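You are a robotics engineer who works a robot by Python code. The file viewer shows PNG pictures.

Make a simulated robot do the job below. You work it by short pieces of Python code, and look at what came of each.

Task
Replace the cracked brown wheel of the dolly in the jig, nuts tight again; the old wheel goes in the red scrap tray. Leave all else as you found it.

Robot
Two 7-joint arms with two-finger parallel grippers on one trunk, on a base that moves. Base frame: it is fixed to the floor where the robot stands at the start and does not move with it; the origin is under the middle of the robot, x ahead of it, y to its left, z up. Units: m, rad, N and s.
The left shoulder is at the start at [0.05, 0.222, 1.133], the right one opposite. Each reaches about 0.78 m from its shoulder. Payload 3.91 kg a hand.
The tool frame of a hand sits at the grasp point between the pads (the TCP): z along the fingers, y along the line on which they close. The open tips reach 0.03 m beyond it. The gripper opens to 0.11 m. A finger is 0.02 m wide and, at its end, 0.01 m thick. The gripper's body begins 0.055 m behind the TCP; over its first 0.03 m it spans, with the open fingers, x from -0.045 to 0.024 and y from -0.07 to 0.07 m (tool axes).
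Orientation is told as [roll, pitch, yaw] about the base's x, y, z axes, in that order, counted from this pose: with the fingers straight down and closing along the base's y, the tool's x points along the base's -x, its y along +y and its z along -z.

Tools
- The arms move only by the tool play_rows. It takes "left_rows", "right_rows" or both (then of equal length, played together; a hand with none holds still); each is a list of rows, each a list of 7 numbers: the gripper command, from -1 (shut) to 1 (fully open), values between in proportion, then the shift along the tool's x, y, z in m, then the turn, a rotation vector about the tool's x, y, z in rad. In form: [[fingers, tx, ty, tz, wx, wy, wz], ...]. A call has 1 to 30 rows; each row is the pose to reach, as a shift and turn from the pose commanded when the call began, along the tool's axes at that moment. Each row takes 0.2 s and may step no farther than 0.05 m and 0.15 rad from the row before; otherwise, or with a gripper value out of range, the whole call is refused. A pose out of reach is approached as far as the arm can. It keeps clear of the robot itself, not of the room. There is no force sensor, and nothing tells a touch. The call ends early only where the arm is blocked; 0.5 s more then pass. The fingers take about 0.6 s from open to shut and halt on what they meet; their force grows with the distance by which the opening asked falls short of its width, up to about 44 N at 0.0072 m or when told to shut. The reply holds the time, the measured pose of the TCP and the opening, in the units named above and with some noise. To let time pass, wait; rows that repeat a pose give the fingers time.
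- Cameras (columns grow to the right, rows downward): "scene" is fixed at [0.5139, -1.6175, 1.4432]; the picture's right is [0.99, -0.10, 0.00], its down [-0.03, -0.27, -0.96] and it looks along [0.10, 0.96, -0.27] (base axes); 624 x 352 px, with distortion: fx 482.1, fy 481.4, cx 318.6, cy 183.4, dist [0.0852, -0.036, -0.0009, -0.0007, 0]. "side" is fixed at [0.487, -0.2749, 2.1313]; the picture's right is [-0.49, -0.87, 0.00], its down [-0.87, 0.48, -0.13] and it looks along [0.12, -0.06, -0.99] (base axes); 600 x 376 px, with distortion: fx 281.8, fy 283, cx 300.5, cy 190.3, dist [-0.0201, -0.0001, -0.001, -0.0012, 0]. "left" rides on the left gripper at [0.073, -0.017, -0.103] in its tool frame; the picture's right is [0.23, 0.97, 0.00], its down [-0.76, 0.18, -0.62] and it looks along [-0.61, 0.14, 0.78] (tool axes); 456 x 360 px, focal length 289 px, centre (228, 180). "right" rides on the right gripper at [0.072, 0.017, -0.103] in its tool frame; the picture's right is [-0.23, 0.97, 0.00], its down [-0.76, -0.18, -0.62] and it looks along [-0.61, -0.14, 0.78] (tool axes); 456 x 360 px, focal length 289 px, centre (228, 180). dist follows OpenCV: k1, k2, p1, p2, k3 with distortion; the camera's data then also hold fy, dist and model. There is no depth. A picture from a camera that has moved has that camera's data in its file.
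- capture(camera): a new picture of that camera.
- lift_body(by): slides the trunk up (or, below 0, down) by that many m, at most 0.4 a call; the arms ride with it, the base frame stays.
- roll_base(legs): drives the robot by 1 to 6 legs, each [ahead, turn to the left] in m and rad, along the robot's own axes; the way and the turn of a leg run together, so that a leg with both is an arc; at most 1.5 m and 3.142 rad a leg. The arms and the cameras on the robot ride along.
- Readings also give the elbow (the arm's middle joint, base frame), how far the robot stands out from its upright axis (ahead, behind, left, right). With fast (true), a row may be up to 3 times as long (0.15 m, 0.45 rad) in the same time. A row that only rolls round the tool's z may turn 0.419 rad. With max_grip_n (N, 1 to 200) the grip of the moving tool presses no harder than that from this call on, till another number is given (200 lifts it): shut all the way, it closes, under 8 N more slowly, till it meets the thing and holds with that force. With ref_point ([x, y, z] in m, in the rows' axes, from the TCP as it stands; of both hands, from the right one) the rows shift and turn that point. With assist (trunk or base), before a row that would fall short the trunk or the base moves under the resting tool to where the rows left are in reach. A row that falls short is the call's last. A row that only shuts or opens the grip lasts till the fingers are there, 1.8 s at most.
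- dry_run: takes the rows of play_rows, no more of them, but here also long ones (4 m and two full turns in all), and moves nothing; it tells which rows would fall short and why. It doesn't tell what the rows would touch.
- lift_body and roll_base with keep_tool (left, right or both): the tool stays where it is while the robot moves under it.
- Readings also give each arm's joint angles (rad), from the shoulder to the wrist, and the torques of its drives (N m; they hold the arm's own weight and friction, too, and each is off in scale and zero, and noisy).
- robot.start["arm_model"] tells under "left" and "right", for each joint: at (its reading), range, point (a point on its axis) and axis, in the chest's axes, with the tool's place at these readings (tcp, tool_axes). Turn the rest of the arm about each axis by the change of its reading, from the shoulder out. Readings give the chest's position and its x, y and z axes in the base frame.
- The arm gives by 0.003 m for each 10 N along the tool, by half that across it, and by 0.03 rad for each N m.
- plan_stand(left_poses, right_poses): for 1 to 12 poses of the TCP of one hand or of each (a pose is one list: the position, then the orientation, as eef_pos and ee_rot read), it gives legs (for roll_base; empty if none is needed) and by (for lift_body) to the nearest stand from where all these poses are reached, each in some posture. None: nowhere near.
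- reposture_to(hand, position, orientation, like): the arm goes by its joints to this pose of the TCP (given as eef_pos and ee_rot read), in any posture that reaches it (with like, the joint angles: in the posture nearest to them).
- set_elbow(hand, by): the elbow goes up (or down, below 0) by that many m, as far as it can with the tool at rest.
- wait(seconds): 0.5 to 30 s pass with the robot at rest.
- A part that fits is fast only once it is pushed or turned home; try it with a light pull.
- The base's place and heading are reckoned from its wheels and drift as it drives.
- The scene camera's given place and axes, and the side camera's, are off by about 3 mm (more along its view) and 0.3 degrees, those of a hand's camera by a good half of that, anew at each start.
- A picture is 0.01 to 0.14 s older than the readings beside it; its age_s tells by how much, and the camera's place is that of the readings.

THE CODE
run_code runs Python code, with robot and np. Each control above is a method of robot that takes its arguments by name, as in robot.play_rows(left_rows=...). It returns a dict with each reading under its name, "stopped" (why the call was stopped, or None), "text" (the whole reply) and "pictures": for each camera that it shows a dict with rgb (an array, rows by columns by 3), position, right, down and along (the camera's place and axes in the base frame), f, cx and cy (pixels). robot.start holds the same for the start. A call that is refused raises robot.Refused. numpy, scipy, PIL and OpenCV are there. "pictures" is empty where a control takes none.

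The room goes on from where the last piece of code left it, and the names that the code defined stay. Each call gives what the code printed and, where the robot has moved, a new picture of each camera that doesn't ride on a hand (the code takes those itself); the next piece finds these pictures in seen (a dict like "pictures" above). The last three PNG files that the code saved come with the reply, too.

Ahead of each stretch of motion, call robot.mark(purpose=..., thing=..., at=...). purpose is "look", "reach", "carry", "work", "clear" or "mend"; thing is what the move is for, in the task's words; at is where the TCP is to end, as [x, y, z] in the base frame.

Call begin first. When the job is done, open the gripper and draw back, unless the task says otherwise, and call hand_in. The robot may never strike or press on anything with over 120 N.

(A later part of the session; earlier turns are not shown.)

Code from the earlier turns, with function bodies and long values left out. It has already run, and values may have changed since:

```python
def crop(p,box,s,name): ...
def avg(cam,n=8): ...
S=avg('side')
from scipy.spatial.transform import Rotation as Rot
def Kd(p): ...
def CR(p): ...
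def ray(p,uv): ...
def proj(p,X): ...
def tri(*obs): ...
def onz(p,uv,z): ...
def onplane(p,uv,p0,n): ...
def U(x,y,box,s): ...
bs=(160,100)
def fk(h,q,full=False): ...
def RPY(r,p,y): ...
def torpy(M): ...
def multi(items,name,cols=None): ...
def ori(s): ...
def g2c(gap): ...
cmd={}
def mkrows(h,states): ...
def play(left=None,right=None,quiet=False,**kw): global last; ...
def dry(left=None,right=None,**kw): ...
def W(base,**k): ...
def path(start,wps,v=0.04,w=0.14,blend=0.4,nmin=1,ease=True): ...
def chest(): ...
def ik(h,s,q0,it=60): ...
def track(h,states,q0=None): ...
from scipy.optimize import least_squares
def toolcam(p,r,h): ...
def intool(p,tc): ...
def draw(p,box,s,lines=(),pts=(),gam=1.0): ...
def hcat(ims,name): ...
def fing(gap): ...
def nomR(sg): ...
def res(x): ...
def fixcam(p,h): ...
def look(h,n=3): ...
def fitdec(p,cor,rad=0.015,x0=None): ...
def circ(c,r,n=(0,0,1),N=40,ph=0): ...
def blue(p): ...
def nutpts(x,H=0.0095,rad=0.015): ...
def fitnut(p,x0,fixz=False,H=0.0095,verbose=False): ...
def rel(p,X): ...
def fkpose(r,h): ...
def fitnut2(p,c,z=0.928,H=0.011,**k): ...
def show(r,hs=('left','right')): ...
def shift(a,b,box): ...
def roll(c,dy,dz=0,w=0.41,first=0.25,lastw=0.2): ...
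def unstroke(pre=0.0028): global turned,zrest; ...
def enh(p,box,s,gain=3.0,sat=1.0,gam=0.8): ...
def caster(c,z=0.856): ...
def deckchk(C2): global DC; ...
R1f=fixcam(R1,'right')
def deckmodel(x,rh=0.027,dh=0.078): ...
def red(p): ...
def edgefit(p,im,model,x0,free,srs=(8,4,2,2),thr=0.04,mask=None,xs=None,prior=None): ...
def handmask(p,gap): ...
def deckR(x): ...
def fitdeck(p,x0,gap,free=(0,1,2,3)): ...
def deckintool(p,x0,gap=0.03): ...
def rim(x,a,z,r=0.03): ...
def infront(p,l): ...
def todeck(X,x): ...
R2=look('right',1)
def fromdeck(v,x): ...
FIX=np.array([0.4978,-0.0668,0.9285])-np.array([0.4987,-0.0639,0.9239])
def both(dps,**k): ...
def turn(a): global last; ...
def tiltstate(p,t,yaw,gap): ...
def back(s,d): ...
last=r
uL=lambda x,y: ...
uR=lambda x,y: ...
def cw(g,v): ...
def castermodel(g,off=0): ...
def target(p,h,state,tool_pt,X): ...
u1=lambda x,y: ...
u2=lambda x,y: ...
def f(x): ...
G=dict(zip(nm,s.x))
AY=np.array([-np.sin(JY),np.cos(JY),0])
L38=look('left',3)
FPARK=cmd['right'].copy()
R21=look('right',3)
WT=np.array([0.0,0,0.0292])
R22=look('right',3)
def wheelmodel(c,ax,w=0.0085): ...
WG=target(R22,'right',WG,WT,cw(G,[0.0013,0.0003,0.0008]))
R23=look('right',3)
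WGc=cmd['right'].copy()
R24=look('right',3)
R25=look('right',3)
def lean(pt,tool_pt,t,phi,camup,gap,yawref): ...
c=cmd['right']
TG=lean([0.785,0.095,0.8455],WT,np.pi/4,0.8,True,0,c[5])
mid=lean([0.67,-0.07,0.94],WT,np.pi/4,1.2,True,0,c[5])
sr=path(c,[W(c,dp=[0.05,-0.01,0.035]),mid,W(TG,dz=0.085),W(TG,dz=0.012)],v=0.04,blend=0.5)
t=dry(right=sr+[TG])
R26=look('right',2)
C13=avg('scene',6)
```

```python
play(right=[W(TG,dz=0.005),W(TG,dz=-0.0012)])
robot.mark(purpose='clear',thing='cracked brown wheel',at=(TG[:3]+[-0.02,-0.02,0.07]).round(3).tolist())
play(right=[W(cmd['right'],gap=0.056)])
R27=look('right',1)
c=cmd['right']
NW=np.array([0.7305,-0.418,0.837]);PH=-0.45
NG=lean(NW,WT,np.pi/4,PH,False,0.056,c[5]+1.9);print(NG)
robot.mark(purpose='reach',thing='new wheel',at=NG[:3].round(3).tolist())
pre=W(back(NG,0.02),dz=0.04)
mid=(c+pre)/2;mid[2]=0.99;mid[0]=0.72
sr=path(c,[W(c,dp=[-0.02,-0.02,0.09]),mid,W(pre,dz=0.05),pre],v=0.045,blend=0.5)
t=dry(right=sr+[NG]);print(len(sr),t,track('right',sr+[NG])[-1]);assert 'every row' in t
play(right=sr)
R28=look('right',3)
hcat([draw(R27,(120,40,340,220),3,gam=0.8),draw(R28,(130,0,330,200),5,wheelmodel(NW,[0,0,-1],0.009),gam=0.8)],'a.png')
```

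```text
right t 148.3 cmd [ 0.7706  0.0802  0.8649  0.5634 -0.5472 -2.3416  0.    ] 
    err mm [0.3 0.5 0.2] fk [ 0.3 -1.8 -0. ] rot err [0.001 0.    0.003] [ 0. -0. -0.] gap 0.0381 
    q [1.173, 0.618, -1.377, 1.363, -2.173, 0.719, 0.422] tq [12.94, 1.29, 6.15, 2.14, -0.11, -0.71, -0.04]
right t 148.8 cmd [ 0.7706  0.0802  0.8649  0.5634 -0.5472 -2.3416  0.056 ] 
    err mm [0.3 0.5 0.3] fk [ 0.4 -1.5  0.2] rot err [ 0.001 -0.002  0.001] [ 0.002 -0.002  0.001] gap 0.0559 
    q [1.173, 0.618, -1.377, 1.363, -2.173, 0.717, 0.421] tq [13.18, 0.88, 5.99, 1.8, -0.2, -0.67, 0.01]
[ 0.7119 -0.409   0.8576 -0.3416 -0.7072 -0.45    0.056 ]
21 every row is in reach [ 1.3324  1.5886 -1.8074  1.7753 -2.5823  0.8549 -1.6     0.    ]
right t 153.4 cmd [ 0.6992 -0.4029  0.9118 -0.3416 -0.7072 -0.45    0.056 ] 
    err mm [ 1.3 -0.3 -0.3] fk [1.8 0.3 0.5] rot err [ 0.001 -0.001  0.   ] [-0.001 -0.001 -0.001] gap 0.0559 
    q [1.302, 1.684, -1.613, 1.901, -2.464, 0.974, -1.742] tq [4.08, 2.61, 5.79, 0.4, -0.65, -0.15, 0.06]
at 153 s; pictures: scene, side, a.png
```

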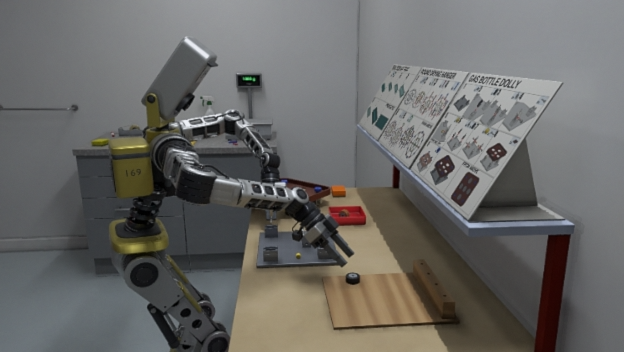

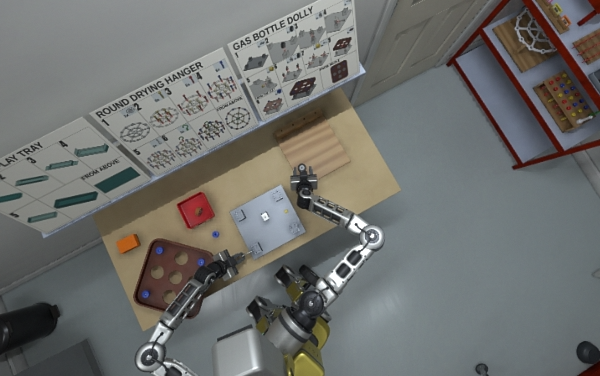

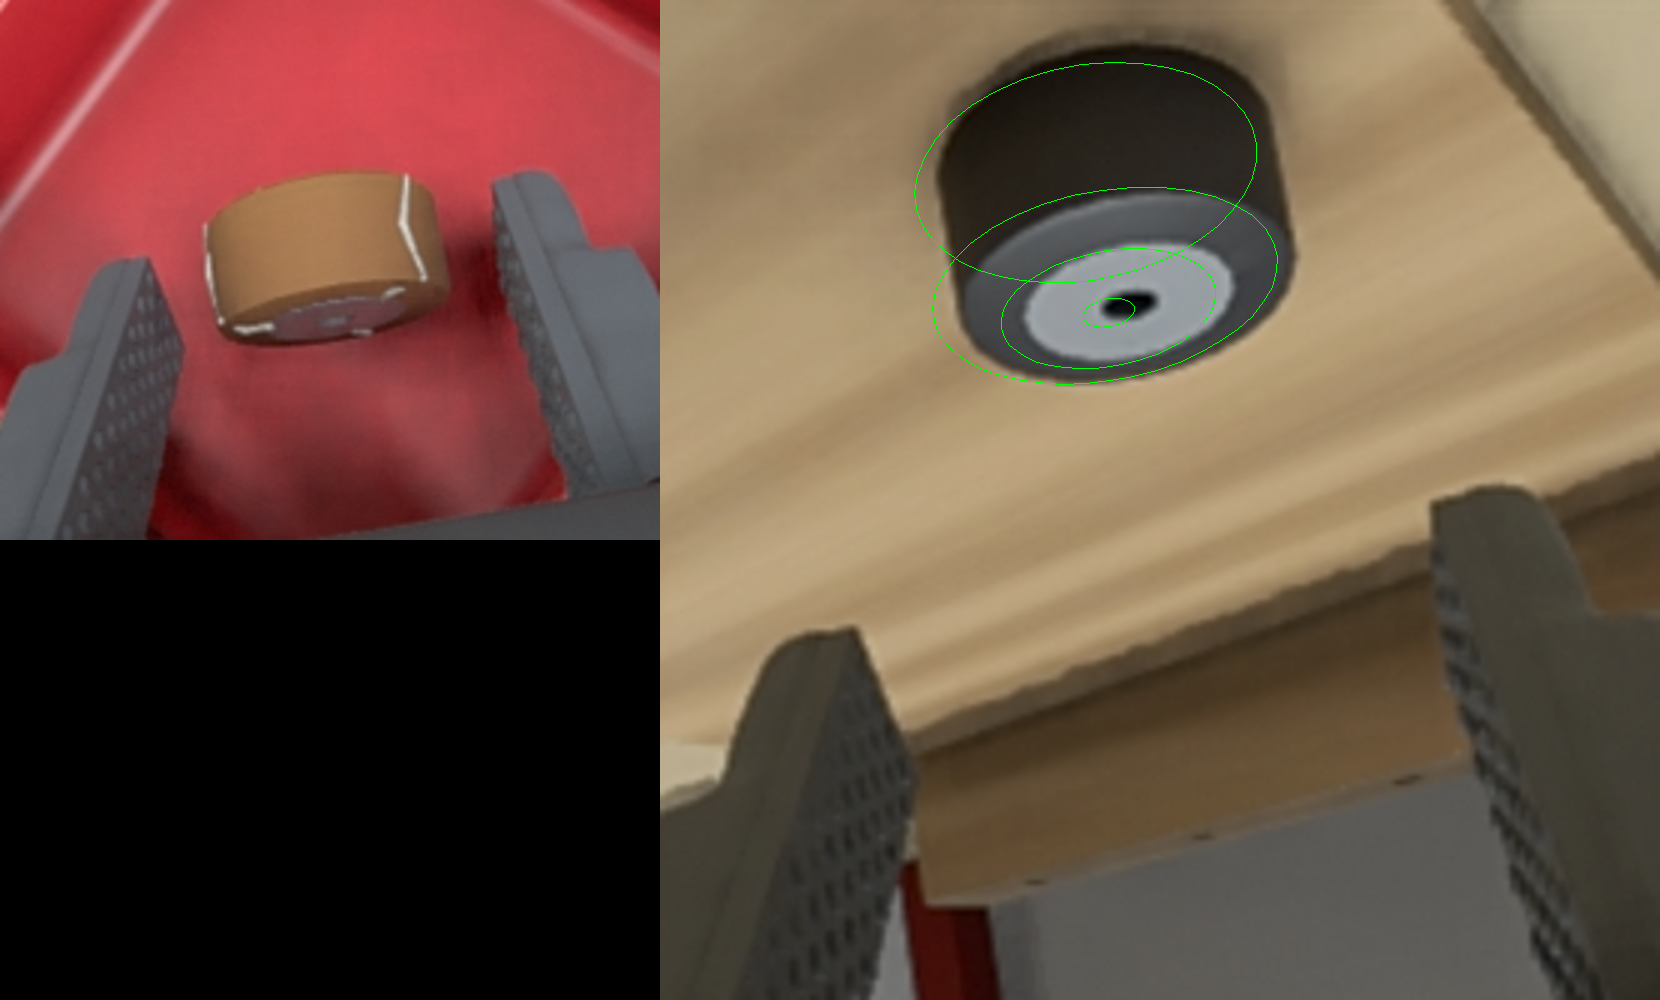

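```python
def cylmodel(p,x0,ax0,N=72):
    "x = centre(3), radius, half width, two small turns of the axis; silhouette points picked for x0"
    ax0=np.array(ax0,float);ax0/=np.linalg.norm(ax0)
    a0=np.array([1.,0,0])-ax0*ax0[0];a0/=np.linalg.norm(a0);b0=np.cross(ax0,a0)
    def model(x):
        ax=ax0+x[5]*a0+x[6]*b0;ax/=np.linalg.norm(ax);a=a0-ax*(a0@ax);a/=np.linalg.norm(a);b=np.cross(ax,a)
        cam=p['position']-x[:3];h=cam@ax;ca,cb=cam@a,cam@b;rho=np.hypot(ca,cb);th=np.arctan2(cb,ca);de=np.arccos(x[3]/rho)
        u=lambda t:np.outer(np.cos(t),a)+np.outer(np.sin(t),b)
        sg=np.sign(h);A=[];B=[];T=[]
        for t,s_ in[(th+np.linspace(-de,de,N//2)[1:-1],-sg),(th+np.linspace(de,2*np.pi-de,N//2)[1:-1],sg)]:
            q=x[:3]+u(t)*x[3]+ax*s_*x[4];A.append(q);T.append(q+u(t+np.pi/2)*1e-4);B.append(q+(u(t)+ax*s_)*1e-3)
        for t in(th+de,th-de):
            z=np.linspace(-0.8,0.8,8);q=x[:3]+u(np.full(8,t))*x[3]+np.outer(z,ax)*x[4];A.append(q);T.append(q+ax*1e-4);B.append(q+u(np.full(8,t))*1e-3)
        return np.vstack(A),np.vstack(B),np.vstack(T)
    return model
def tan(p):
    a=p['rgb'].astype(float);return (a[...,0]-a[...,2])/255
def gray(p): return p['rgb'].astype(float).mean(2)/255
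xs7=[1e-3]*5+[.02]*2
for rad in(0.0195,0.02):
    x0=np.r_[NW+[0.001,0.002,0],rad,0.009,0,0]
    x,e,n=edgefit(R28,tan(R28),cylmodel(R28,x0,[0,0,1]),x0,[0,1,2,4],xs=xs7,thr=0.03,srs=(6,3,2,2));print(rad,x,e,n)
Sq=dict(S);Sq['position']=S['position']+FIX
print(tri((R28,U(1130-660,304,(130,0),5)),(R1f,U(274,306,(180,180),12))),tri((R28,U(1130-660,304,(130,0),5)),(Sq,U(709,340,bs,5))),tri((R28,U(1130-660,304,(130,0),5)),(R2,U(93,822,(180,0),4))))
def brown(p):
    a=p['rgb'].astype(float)+10;return -(a[...,0]-a[...,1])/(a[...,0]+a[...,1])
x0=np.r_[cw(G,[0.001,0,0]),0.02,0.009,0,0]
for p in(R22,R23):
    print(edgefit(p,brown(p),cylmodel(p,x0,AY),x0,[0,1,3,4],xs=xs7,thr=0.03,srs=(6,3,2,2)),p['P'])
```

```text
0.0195 [ 0.7316 -0.4159  0.8362  0.0195  0.0083  0.      0.    ] 0.16 84
0.02 [ 0.7351 -0.418   0.8337  0.02    0.0085  0.      0.    ] 0.16 84
(array([ 0.7347, -0.4197,  0.842 ]), [0.002, 0.002]) (array([ 0.7283, -0.4158,  0.8471]), [0.0018, 0.0018]) (array([ 0.7325, -0.418 ,  0.8437]), [0.0017, 0.0017])
(array([ 0.5127, -0.0586,  0.8722,  0.0198,  0.0085,  0.    ,  0.    ]), 0.25, 77) [ 0.5133 -0.1027  0.916 ]
(array([ 0.5121, -0.0597,  0.8722,  0.0199,  0.0086,  0.    ,  0.    ]), 0.3, 75) [ 0.5105 -0.0822  0.8932]
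at 153 s; pictures: none, as the robot has not moved
```

```python
NW=np.array([0.733,-0.4168,0.8353]);WT2=np.array([0.0003,0,0.0292])
NG=target(R28,'right',NG,WT2,NW);print(NG)
sr=path(cmd['right'],[back(NG,0.015),NG],v=0.016,blend=0.5)
t=dry(right=sr);print(t);assert 'every row' in t
play(right=sr)
R29=look('right',3)
x0=np.r_[NW,0.0198,0.0085,0,0]
x,e,n=edgefit(R29,tan(R29),cylmodel(R29,x0,[0,0,1]),x0,[0,1,2],xs=xs7,thr=0.03,srs=(6,3,2,2),mask=handmask(R29,0.056));print(x,e,n,rel(R29,x)*1000)
draw(R29,(130,60,330,220),6,wheelmodel(x[:3],[0,0,-1],0.0085),gam=0.8).save('a.png')
```

```text
[ 0.7131 -0.4076  0.8568 -0.3416 -0.7072 -0.45    0.056 ]
every row is in reach
right t 154.8 cmd [ 0.7131 -0.4076  0.8568 -0.3416 -0.7072 -0.45    0.056 ] 
    err mm [-1.3 -0.2  0.5] fk [0.  0.5 2.1] rot err [ 0.001 -0.001 -0.002] [ 0.    -0.002 -0.   ] gap 0.0559 
    q [1.213, 1.588, -1.686, 1.775, -2.581, 0.855, -1.599] tq [4.85, 3.42, 5.52, -0.09, -0.58, -0.12, 0.0]
[ 0.7323 -0.4168  0.8362  0.0198  0.0085  0.      0.    ] 0.26 83 [-0.6956  1.0745 31.1642]
at 155 s; pictures: scene, side, a.png
```

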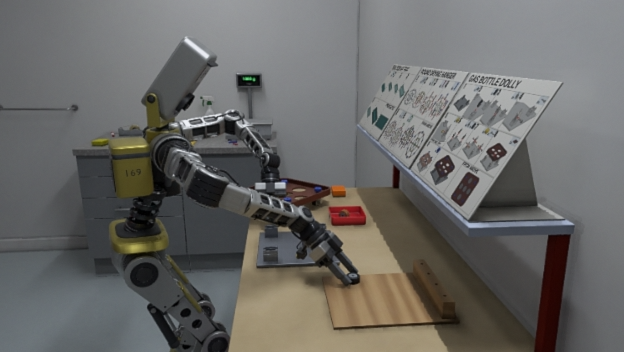

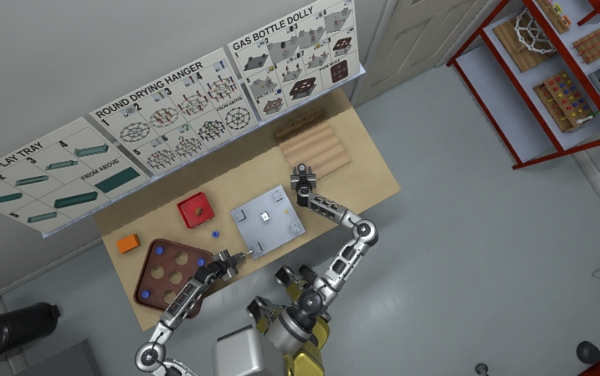

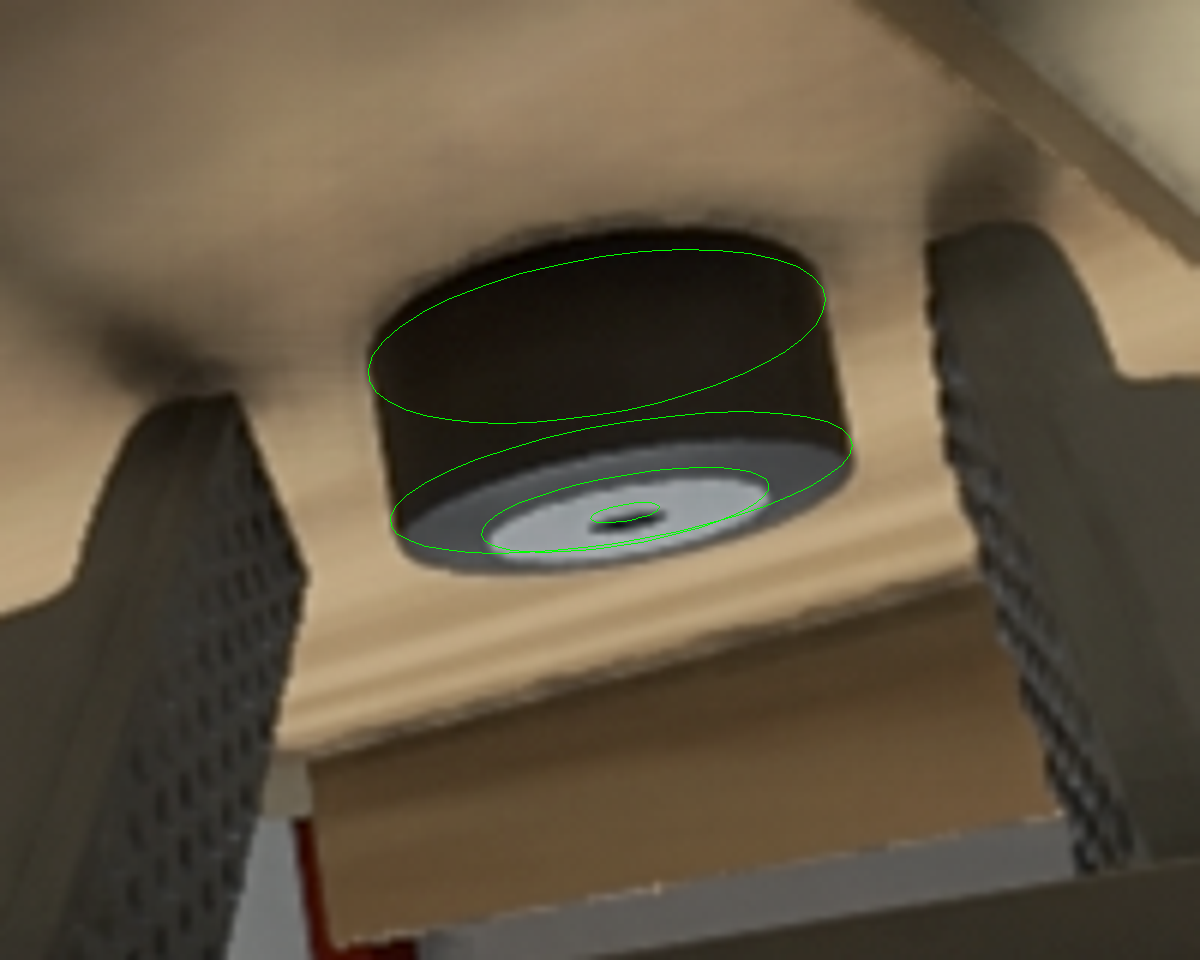

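```python
c=cmd['right'];Rc=ori(c)
g=W(c,dp=np.array([np.cos(PH),np.sin(PH),0])*0.0024+Rc[:,1]*0.001)
play(right=[g,W(g,gap=0)])
R30=look('right',2)
x,e,n=edgefit(R30,tan(R30),cylmodel(R30,x,[0,0,1]),x,[0,1,2],xs=xs7,thr=0.03,srs=(4,3,2,2),mask=handmask(R30,0.038));print(x,e,n,rel(R30,x)*1000)
assert 0.036<last['right_finger_gap']<0.041
robot.mark(purpose='carry',thing='new wheel into the cradle',at=(WGc[:3]+[0.0012,0,0]).round(3).tolist())
c=cmd['right'];top=W(WGc,dx=0.0012,dz=0.026)
m1=W(c,dz=0.09);m1[3:6]+=0.15*(top-c)[3:6]
m2=W(top,dz=0.05,dy=-0.03,dx=0.01)
sr=path(c,[W(c,dz=0.02),m1,m2,top],v=0.045,blend=[0.3,0.5,0.5])
t=dry(right=sr);print(len(sr),t,track('right',sr)[-1]);assert 'every row' in t
play(right=sr)
R31=look('right',3)
hcat([draw(p,(150,45,300,200),5,gam=0.8) for p in(R25,R31)],'a.png')
```

```text
right t 155.4 cmd [ 0.7157 -0.4078  0.8568 -0.3416 -0.7072 -0.45    0.    ] 
    err mm [-0.6 -0.1  1.6] fk [0.  0.1 1.7] rot err [-0.    -0.001 -0.001] [-0.001 -0.001 -0.002] gap 0.0387 
    q [1.213, 1.58, -1.684, 1.763, -2.576, 0.855, -1.604] tq [5.07, 3.14, 5.94, -0.06, -0.54, -0.03, 0.05]
[ 0.7294 -0.4163  0.8377  0.0198  0.0085  0.      0.    ] 0.39 43 [ 2.6112 -1.4415 25.5735]
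17 every row is in reach [ 1.3297  1.5463 -1.647   2.316  -1.302   0.665  -0.7086  0.    ]
right t 159.3 cmd [ 0.5103 -0.0813  0.9193  0.7854 -0.0047 -1.5768  0.    ] 
    err mm [-1.   0.1 -0.5] fk [-0.1  0.1 -0.3] rot err [-0.     0.001  0.004] [-0.     0.001  0.004] gap 0.0387 
    q [1.211, 1.546, -1.513, 2.32, -1.299, 0.679, -0.702] tq [4.61, 2.83, 4.7, 1.53, 0.23, -0.69, 0.06]
at 159 s; pictures: scene, side, a.png
```

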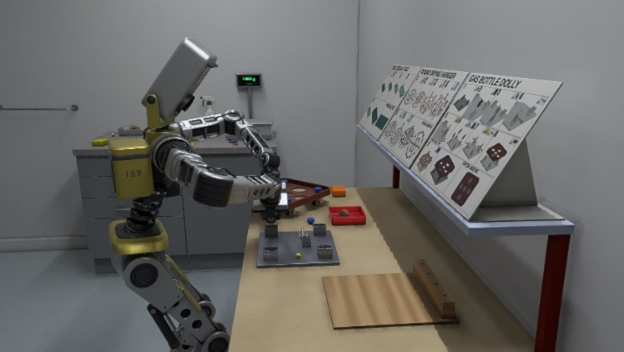

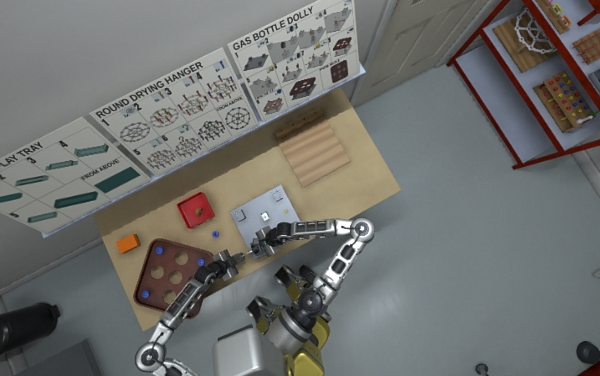

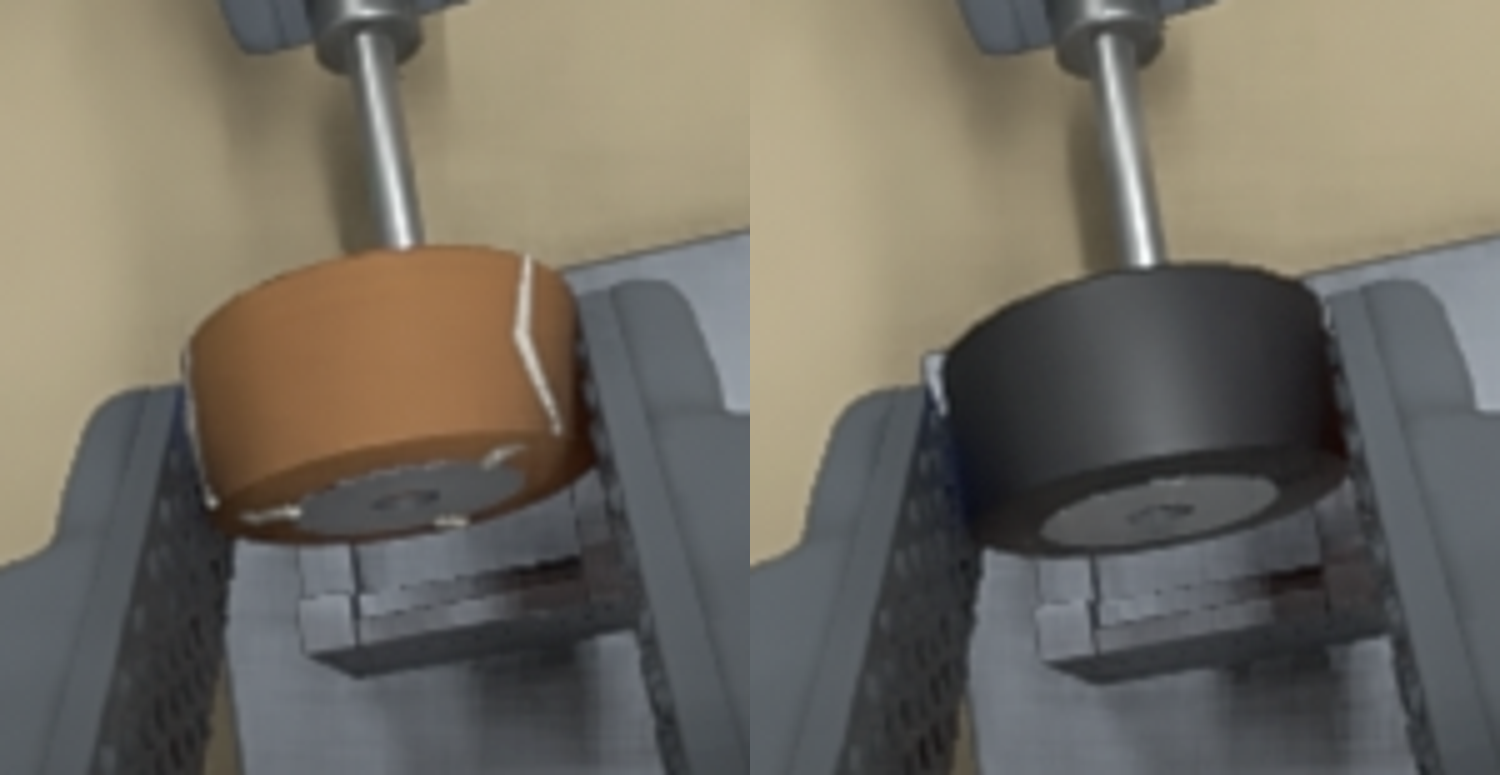

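```python
def regis(p,pts,X,w=None):
    "shift of the model points X that fits them to pts in p (pose noise of p)"
    f=lambda d:np.r_[((proj(p,np.array(X)+d)-np.array(pts))/0.4).ravel(),d/0.002]
    s=least_squares(f,np.zeros(3),x_scale=1e-3);return s.x,np.round(s.fun[:-3]*0.4,1)
G['yaw']=-0.012
cr=lambda sx,sy,z:cw(G,[sx*G['a'],sy*G['b'],G[z]])
u=lambda x,y:U(x,y,(150,45),4)
d23,e=regis(R23,[u(470,196),u(191,497),u(252,524),u(160,262)],[cr(1,1,'zt'),cr(-1,-1,'zt'),cr(-1,-1,'zb'),cr(-1,1,'zt')]);print(d23,e)
JC=onz(R23,u(93,231),G['z']+G['zb']+d23[2])-d23;print('jig corner',JC)
x0=np.r_[cw(G,[0.001,0,0])+d23,0.0199,0.0086,0,0]
xo=edgefit(R23,brown(R23),cylmodel(R23,x0,AY),x0,[0,1],xs=xs7,thr=0.03,srs=(6,3,2,2))[0];print('old wheel vs cradle',xo[:3]-d23-cw(G,[0,0,0]))
u=lambda x,y:U(x,y,(150,45),5)
d31,e=regis(R31,[u(291,658),u(346,683),u(172,356)],[cr(-1,-1,'zt'),cr(-1,-1,'zb'),JC]);print(d31,e)
Rw=R31['R'].T@AY
def wheel_in_hand(p,im):
    x0=np.r_[p['P']+p['R']@[0,0,0.03],0.0199,0.0086,0,0]
    m=cylmodel(p,x0,AY)
    x,e,n=edgefit(p,im,m,x0,[0,1,2],xs=xs7,thr=0.03,srs=(5,3,2,2),mask=handmask(p,0.0385),prior=lambda z:[(rel(p,z)[1])/0.0002,(rel(p,z)[2]-0.03)/0.002]);return x,e,n,rel(p,x)*1000
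print('old',wheel_in_hand(R25,brown(R25)))
xn=wheel_in_hand(R31,np.minimum(gray(R31),0.5));print('new',xn)
print('face centres',onplane(R25,u(404,499),R25['P'],R25['R'][:,1]),onplane(R31,u(411,514),R31['P'],R31['R'][:,1]))
print('new wheel vs cradle',xn[0][:3]-d31-cw(G,[0,0,0]))
draw(R31,(160,80,290,190),9,wheelmodel(xn[0][:3],AY,0.0086)+[circ(xn[0][:3]+AY*d,0.0199,n=AY) for d in(-0.0086,0.0086)]+[l+d31 for l in castermodel(G)[:2]],gam=0.7).save('a.png')
```

```text
[0.0013 0.0002 0.0005] [-0.3 -0.4  0.9  0.1 -0.6  0.3 -0.1  0.2]
jig corner [ 0.4699 -0.0215  0.8315]
old wheel vs cradle [0.0007 0.0005 0.    ]
[ 0.0007 -0.0001 -0.0006] [ 0.3  0.  -0.3  0.1 -0.1 -0.1]
old (array([ 0.5091, -0.0598,  0.8998,  0.0199,  0.0086,  0.    ,  0.    ]), 0.31, 49, array([ 1.5268, -0.0043, 30.1938]))
new (array([ 0.5109, -0.0605,  0.8976,  0.0199,  0.0086,  0.    ,  0.    ]), 0.19, 47, array([ 0.0722, -0.0063, 29.6163]))
face centres [ 0.5091 -0.0698  0.9029] [ 0.5108 -0.0698  0.8974]
new wheel vs cradle [-0.0001  0.0002  0.026 ]
at 159 s; pictures: a.png
```

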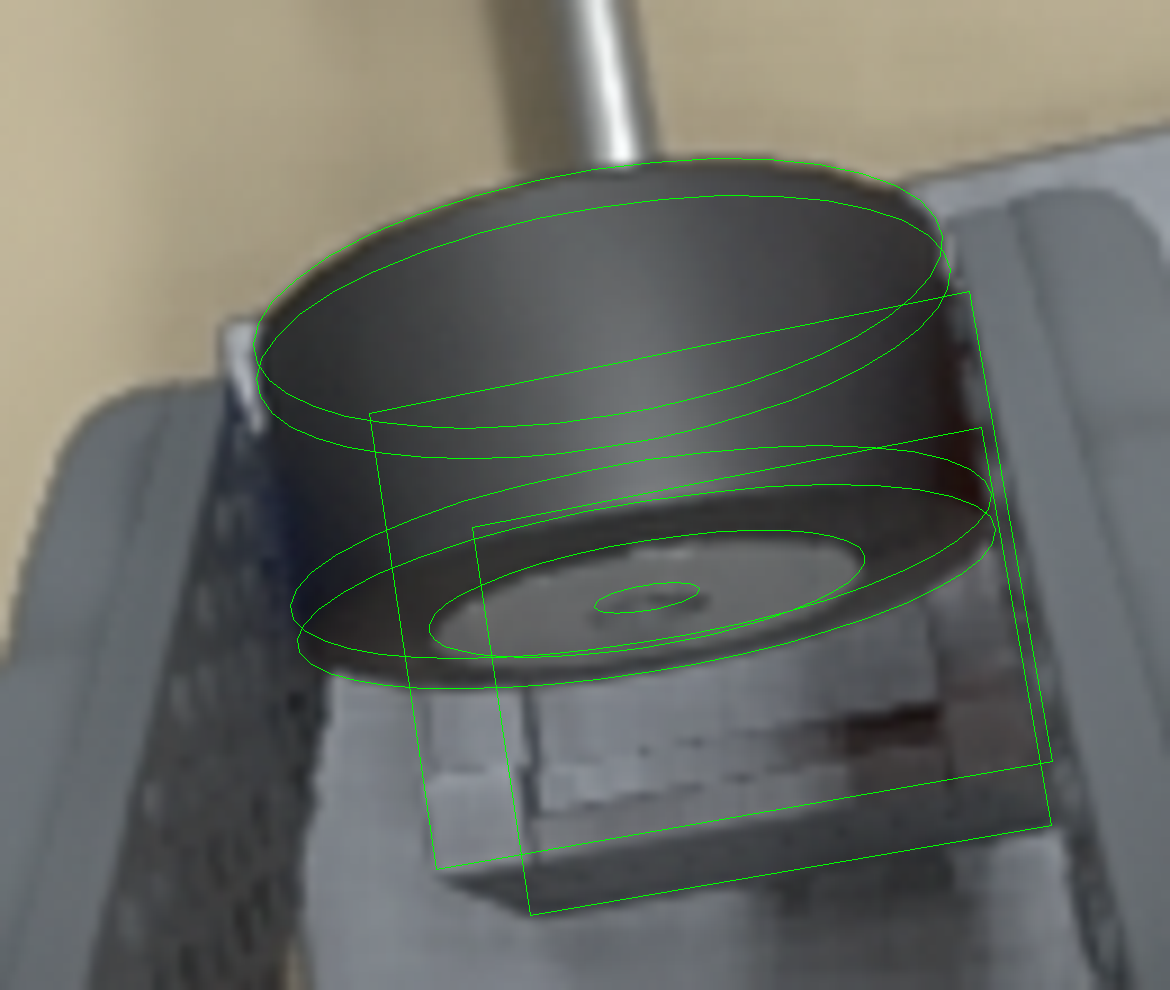

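```python
c=cmd['right']
play(right=[W(c,dz=-z,dx=0.0003) for z in(0.005,0.012,0.018,0.022)])
R32=look('right',3)
hcat([draw(p,(150,45,300,200),5,gam=0.8) for p in(R23,R32)],'a.png')
```

```text
right t 160.4 cmd [ 0.5106 -0.0813  0.8973  0.7854 -0.0047 -1.5768  0.    ] 
    err mm [-0.5 -0.1  2.8] fk [ 0.7 -0.1  2.2] rot err [ 0.007 -0.002  0.004] [ 0.006 -0.003  0.003] gap 0.0387 
    q [1.164, 1.527, -1.543, 2.293, -1.321, 0.621, -0.742] tq [3.67, 3.5, 3.62, 0.57, -0.02, -0.2, 0.0]
at 160 s; pictures: scene, side, a.png
```

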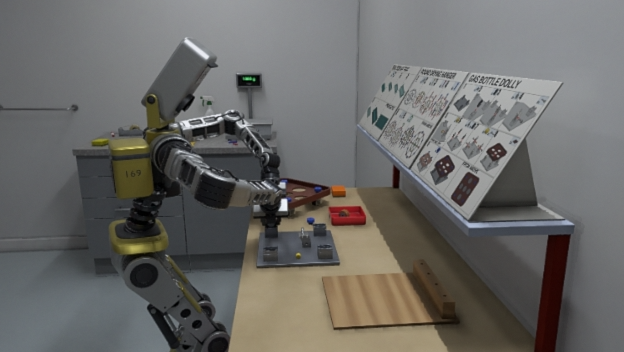

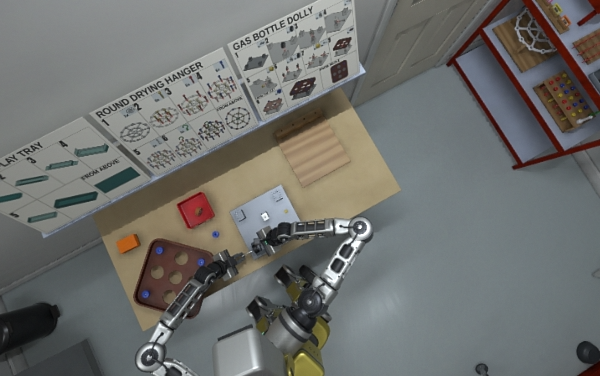

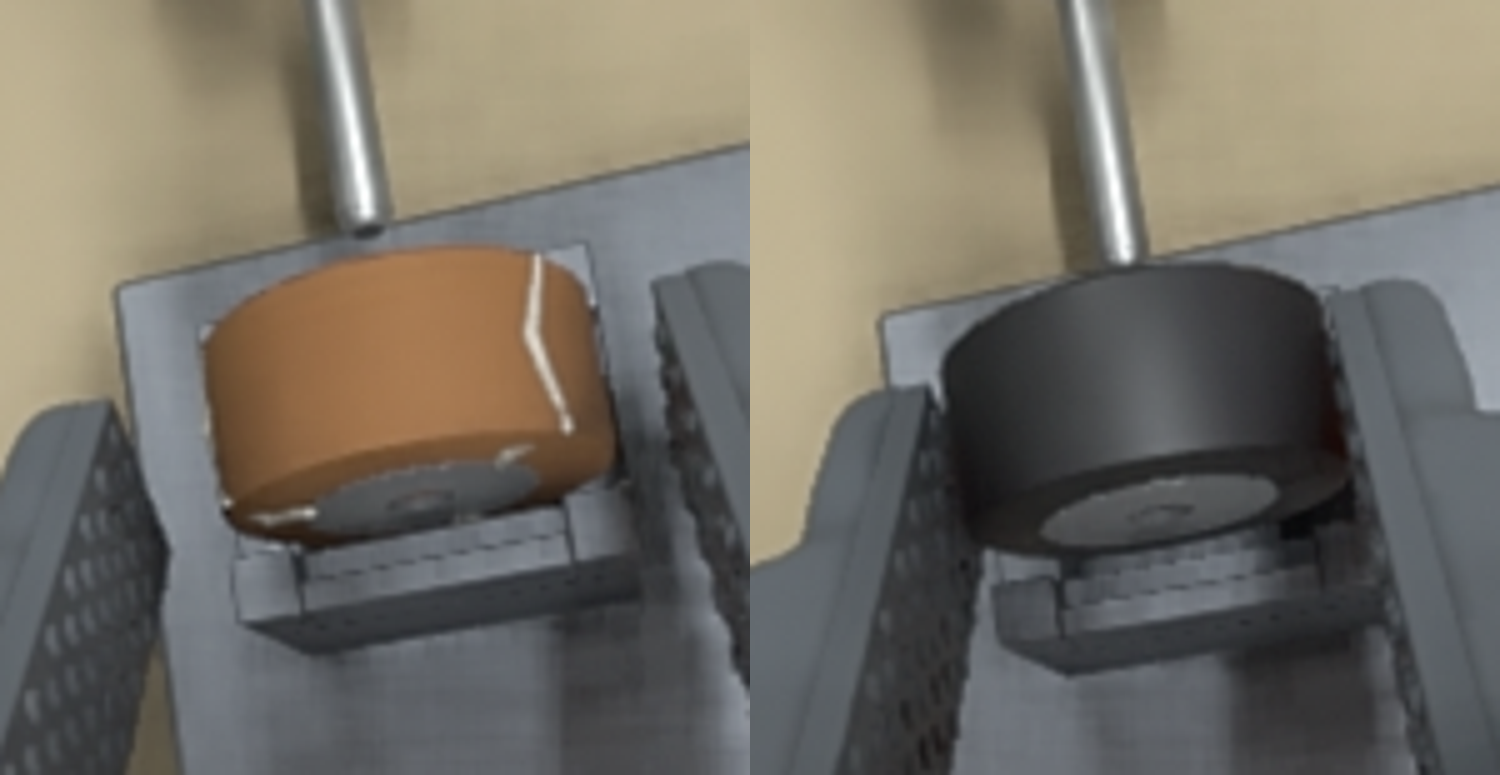

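```python
u=lambda x,y:U(x,y,(150,45),5)
d32,e=regis(R32,[u(247,648),u(316,676),u(129,316),u(590,285)],[cr(-1,-1,'zt'),cr(-1,-1,'zb'),JC,cr(1,1,'zt')]);print(d32,e)
wn=R32['P']+R32['R']@(xn[3]/1000)
print('new wheel vs cradle',wn-d32-cw(G,[0,0,0]),'axis',R32['R']@Rw,'old axis', AY)
for p,nm_ in((R23,'R23'),(R24,'R24'),(R25,'R25'),(R31,'R31'),(R32,'R32')): print(nm_,p['P'],Rot.from_matrix(p['R']@ori(WGc).T).as_rotvec())
L39=look('left',3)
hcat([draw(R32,(185,135,285,190),9,gam=0.6),draw(L39,(200,150,250,220),10,gam=0.6)],'a.png')
hcat([draw(R23,(185,135,285,190),9,gam=0.6),draw(L38,(200,150,250,220),10,gam=0.6)],'b.png')
```

```text
[ 0.0006 -0.0008  0.0021] [ 0.9 -0.2 -0.   0.5 -0.4  0.2 -0.6 -0.4]
new wheel vs cradle [-0.0005  0.0014  0.0046] axis [0.0062 1.     0.0058] old axis [0.006 1.    0.   ]
R23 [ 0.5105 -0.0822  0.8932] [ 0.0016  0.0053 -0.0018]
R24 [ 0.5105 -0.0823  0.8931] [ 0.0013  0.0053 -0.0023]
R25 [ 0.509  -0.0822  0.9201] [-0.0002  0.0034 -0.0037]
R31 [ 0.5109 -0.0815  0.9185] [0.0015 0.0014 0.0044]
R32 [ 0.5104 -0.0812  0.8997] [ 0.0072 -0.0026  0.0042]
at 160 s; pictures: a.png, b.png
```

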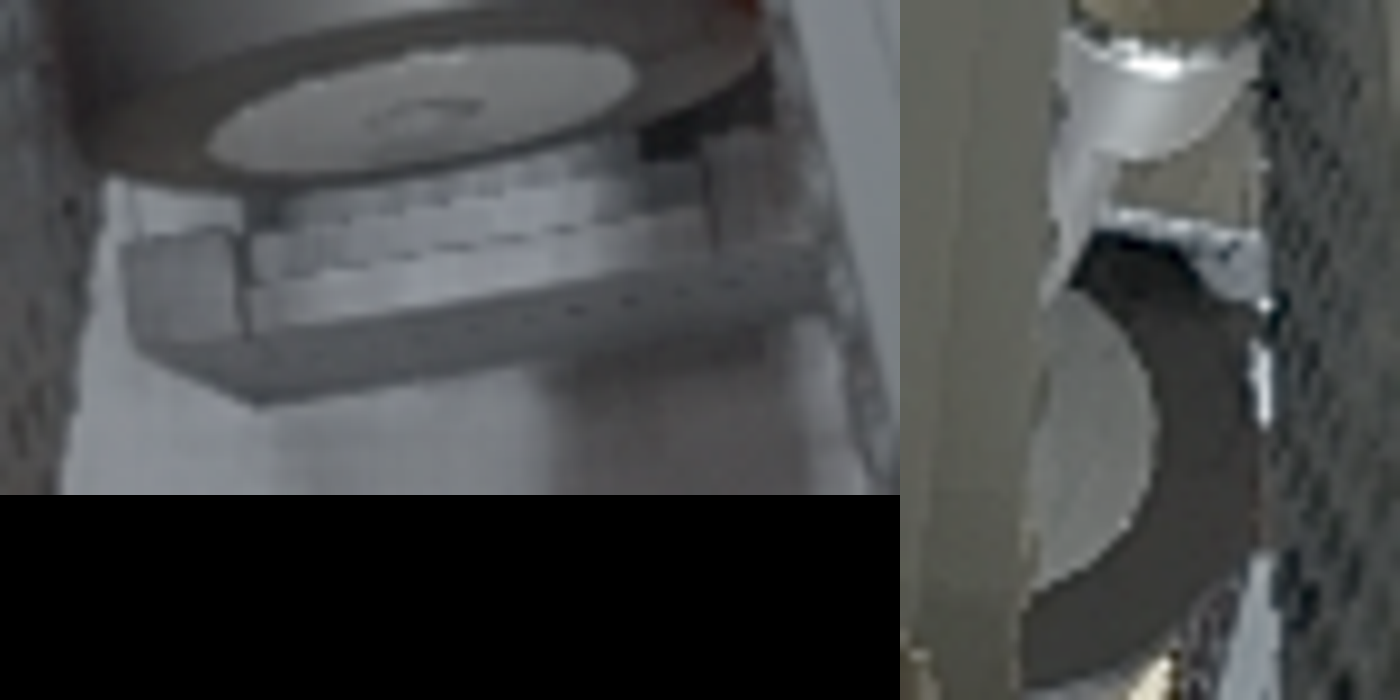

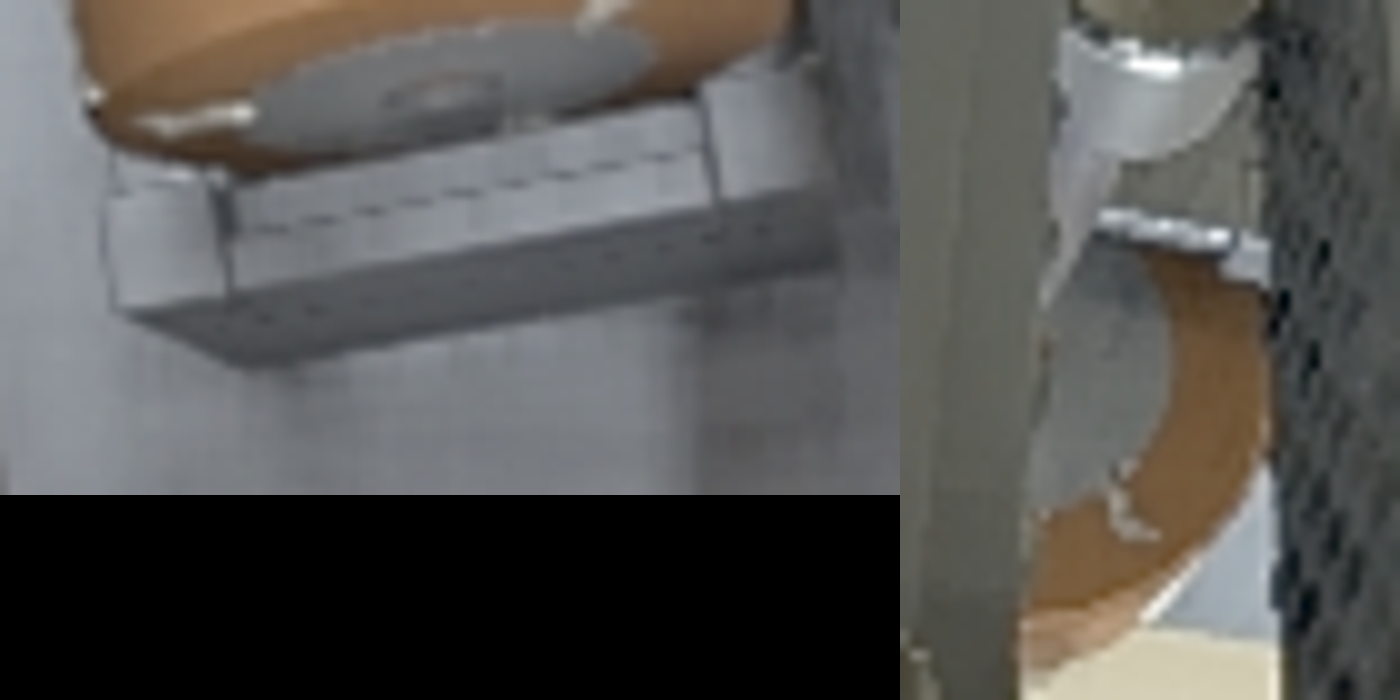

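```python
robot.mark(purpose='carry',thing='new wheel into the cradle',at=[0.511,-0.0824,0.894])
c=cmd['right']
play(right=[W(c,dp=[0.0003,-0.0005,0.0028]),W(c,dp=[0.0006,-0.0012,0.0028]),W(c,dp=[0.0006,-0.0012,0.0]),W(c,dp=[0.0006,-0.0011,-0.002])])
R33=look('right',3);L40=look('left',3)
hcat([draw(R33,(150,45,300,200),5,gam=0.7),draw(L40,(200,150,250,220),10,gam=0.6)],'a.png')
```

```text
right t 161.4 cmd [ 0.5112 -0.0824  0.8953  0.7854 -0.0047 -1.5768  0.    ] 
    err mm [-0.6  0.3  1.3] fk [0.8 0.2 1.2] rot err [ 0.006 -0.001  0.002] [0.005 0.001 0.001] gap 0.0387 
    q [1.157, 1.525, -1.546, 2.286, -1.318, 0.616, -0.75] tq [3.03, 2.93, 3.04, 0.78, 0.03, 0.24, -0.08]
at 161 s; pictures: scene, side, a.png
```

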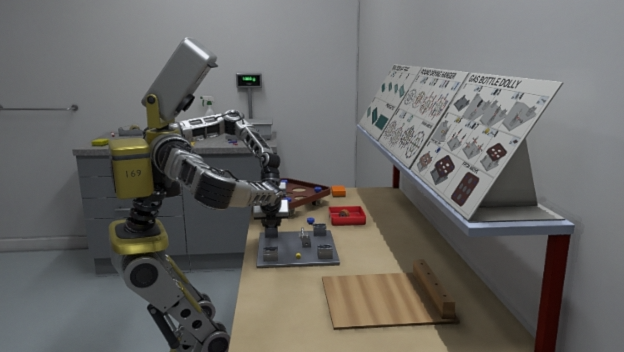

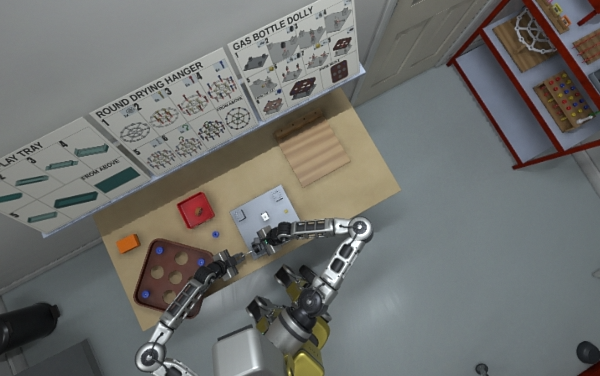

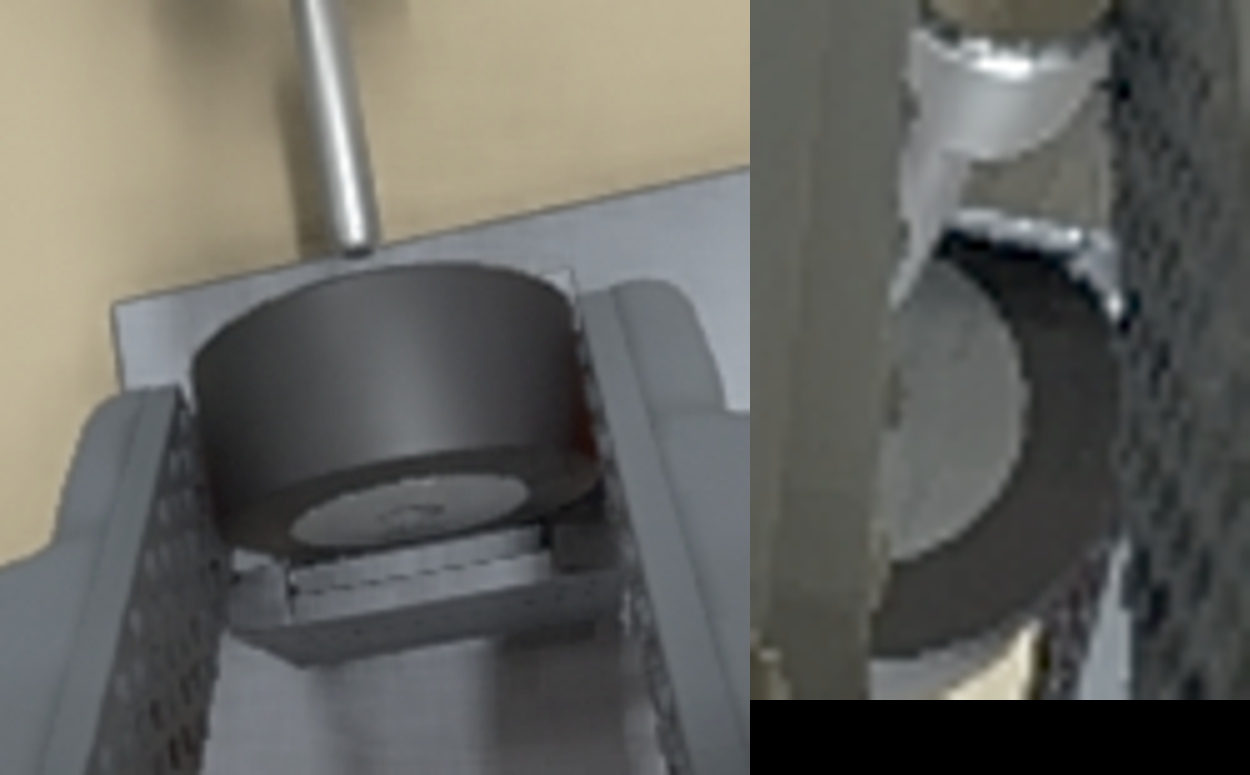

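```python
c=cmd['right']
play(right=[W(c,dz=0.001,gap=0.052)])
R34=look('right',3);L41=look('left',3)
hcat([draw(R34,(150,45,300,200),5,gam=0.7),draw(L41,(200,150,250,220),10,gam=0.6),draw(L38,(200,150,250,220),10,gam=0.6)],'a.png')
```

```text
right t 162.1 cmd [ 0.5112 -0.0824  0.8963  0.7854 -0.0047 -1.5768  0.052 ] 
    err mm [ 0.5 -0.1 -1.4] fk [ 0.4 -0.7 -0.4] rot err [-0.004  0.     0.001] [-0.003  0.001  0.003] gap 0.0518 
    q [1.159, 1.525, -1.545, 2.288, -1.328, 0.625, -0.74] tq [5.4, 3.25, 5.03, 1.8, 0.32, -0.48, 0.04]
at 162 s; pictures: scene, side, a.png
```

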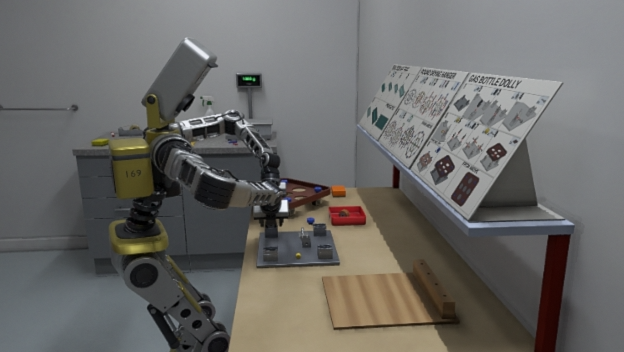

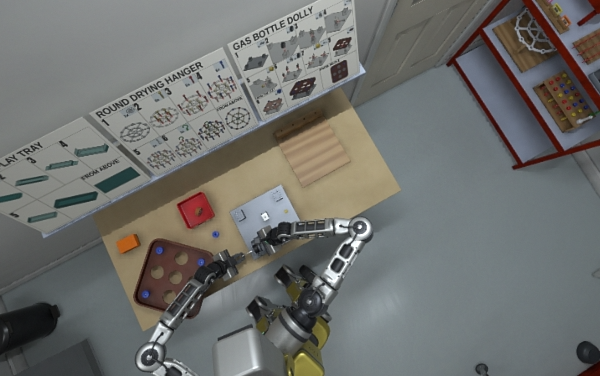

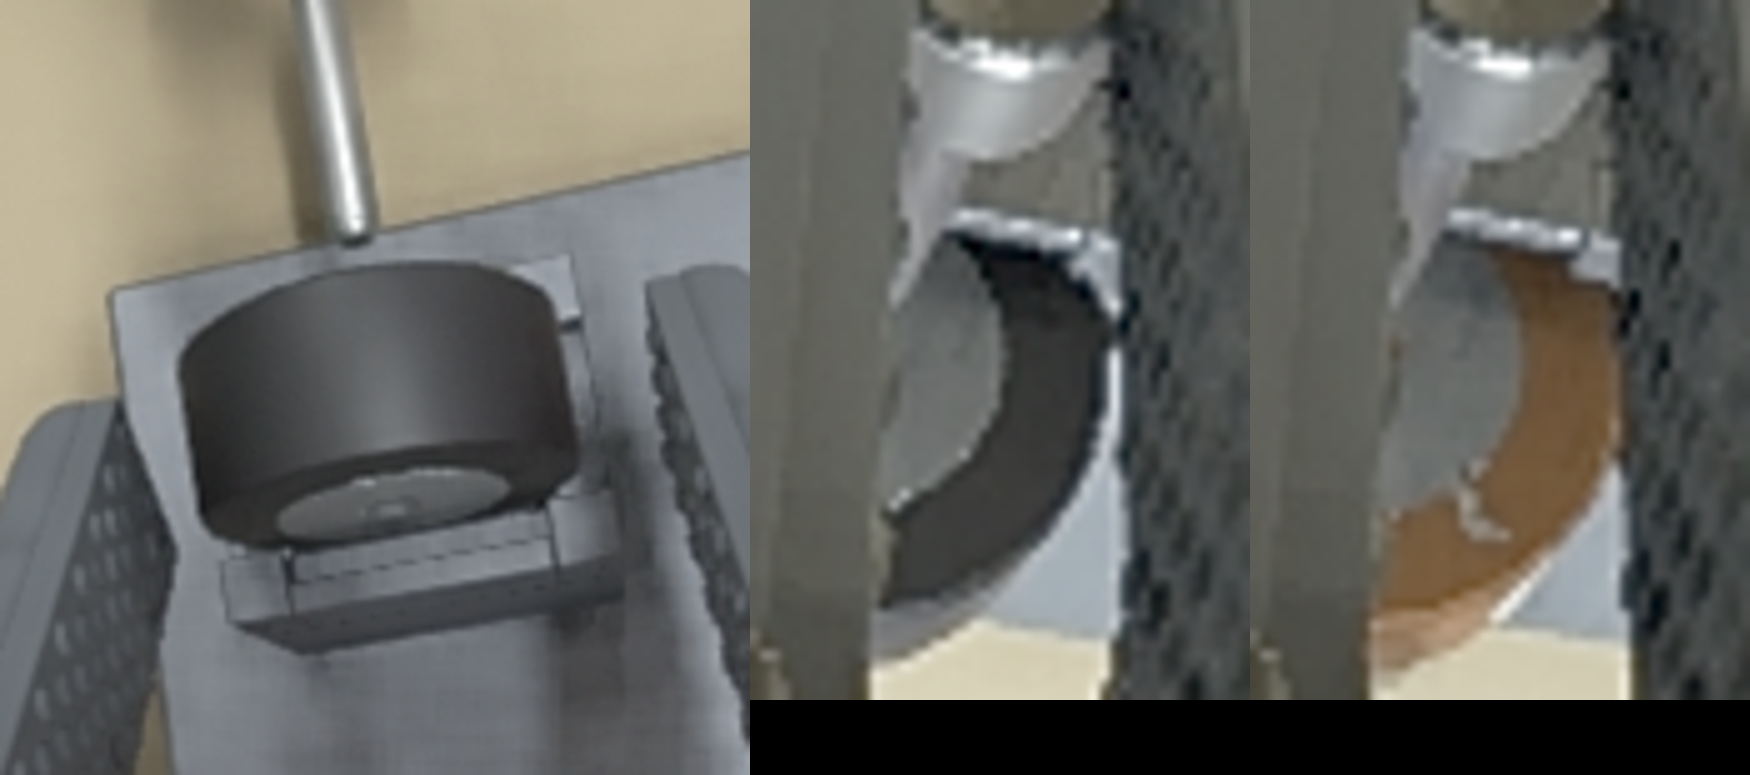

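```python
robot.mark(purpose='reach',thing='fork',at=FPARK[:3].round(3).tolist())
c=cmd['right'];FP=W(FPARK,gap=0.022)
sr=path(c,[W(c,dp=[0,-0.025,0.05]),W(FP,dp=[-0.01,-0.008,0.06],gap=0.03),W(FP,dz=0.02),FP],v=0.035,blend=0.5)
t=dry(right=sr);print(len(sr),t);assert 'every row' in t
play(right=sr)
R35=look('right',3)
print(shift(R21,R35,(196,94,245,140)))
hcat([draw(p,(160,50,300,200),5,gam=0.8) for p in(R21,R35)],'a.png')
```

```text
8 every row is in reach
right t 164.1 cmd [ 0.612  -0.172   0.9095  0.35   -0.0021 -1.5768  0.022 ] 
    err mm [0.2 0.2 1.2] fk [0.4 0.6 1.4] rot err [-0.002  0.005 -0.   ] [-0.002  0.004  0.001] gap 0.0217 
    q [1.241, 1.403, -1.333, 1.929, -1.415, 1.248, -0.745] tq [6.91, 3.13, 5.77, 0.59, 0.21, -0.37, 0.01]
[-0.44  0.84]
at 164 s; pictures: scene, side, a.png
```

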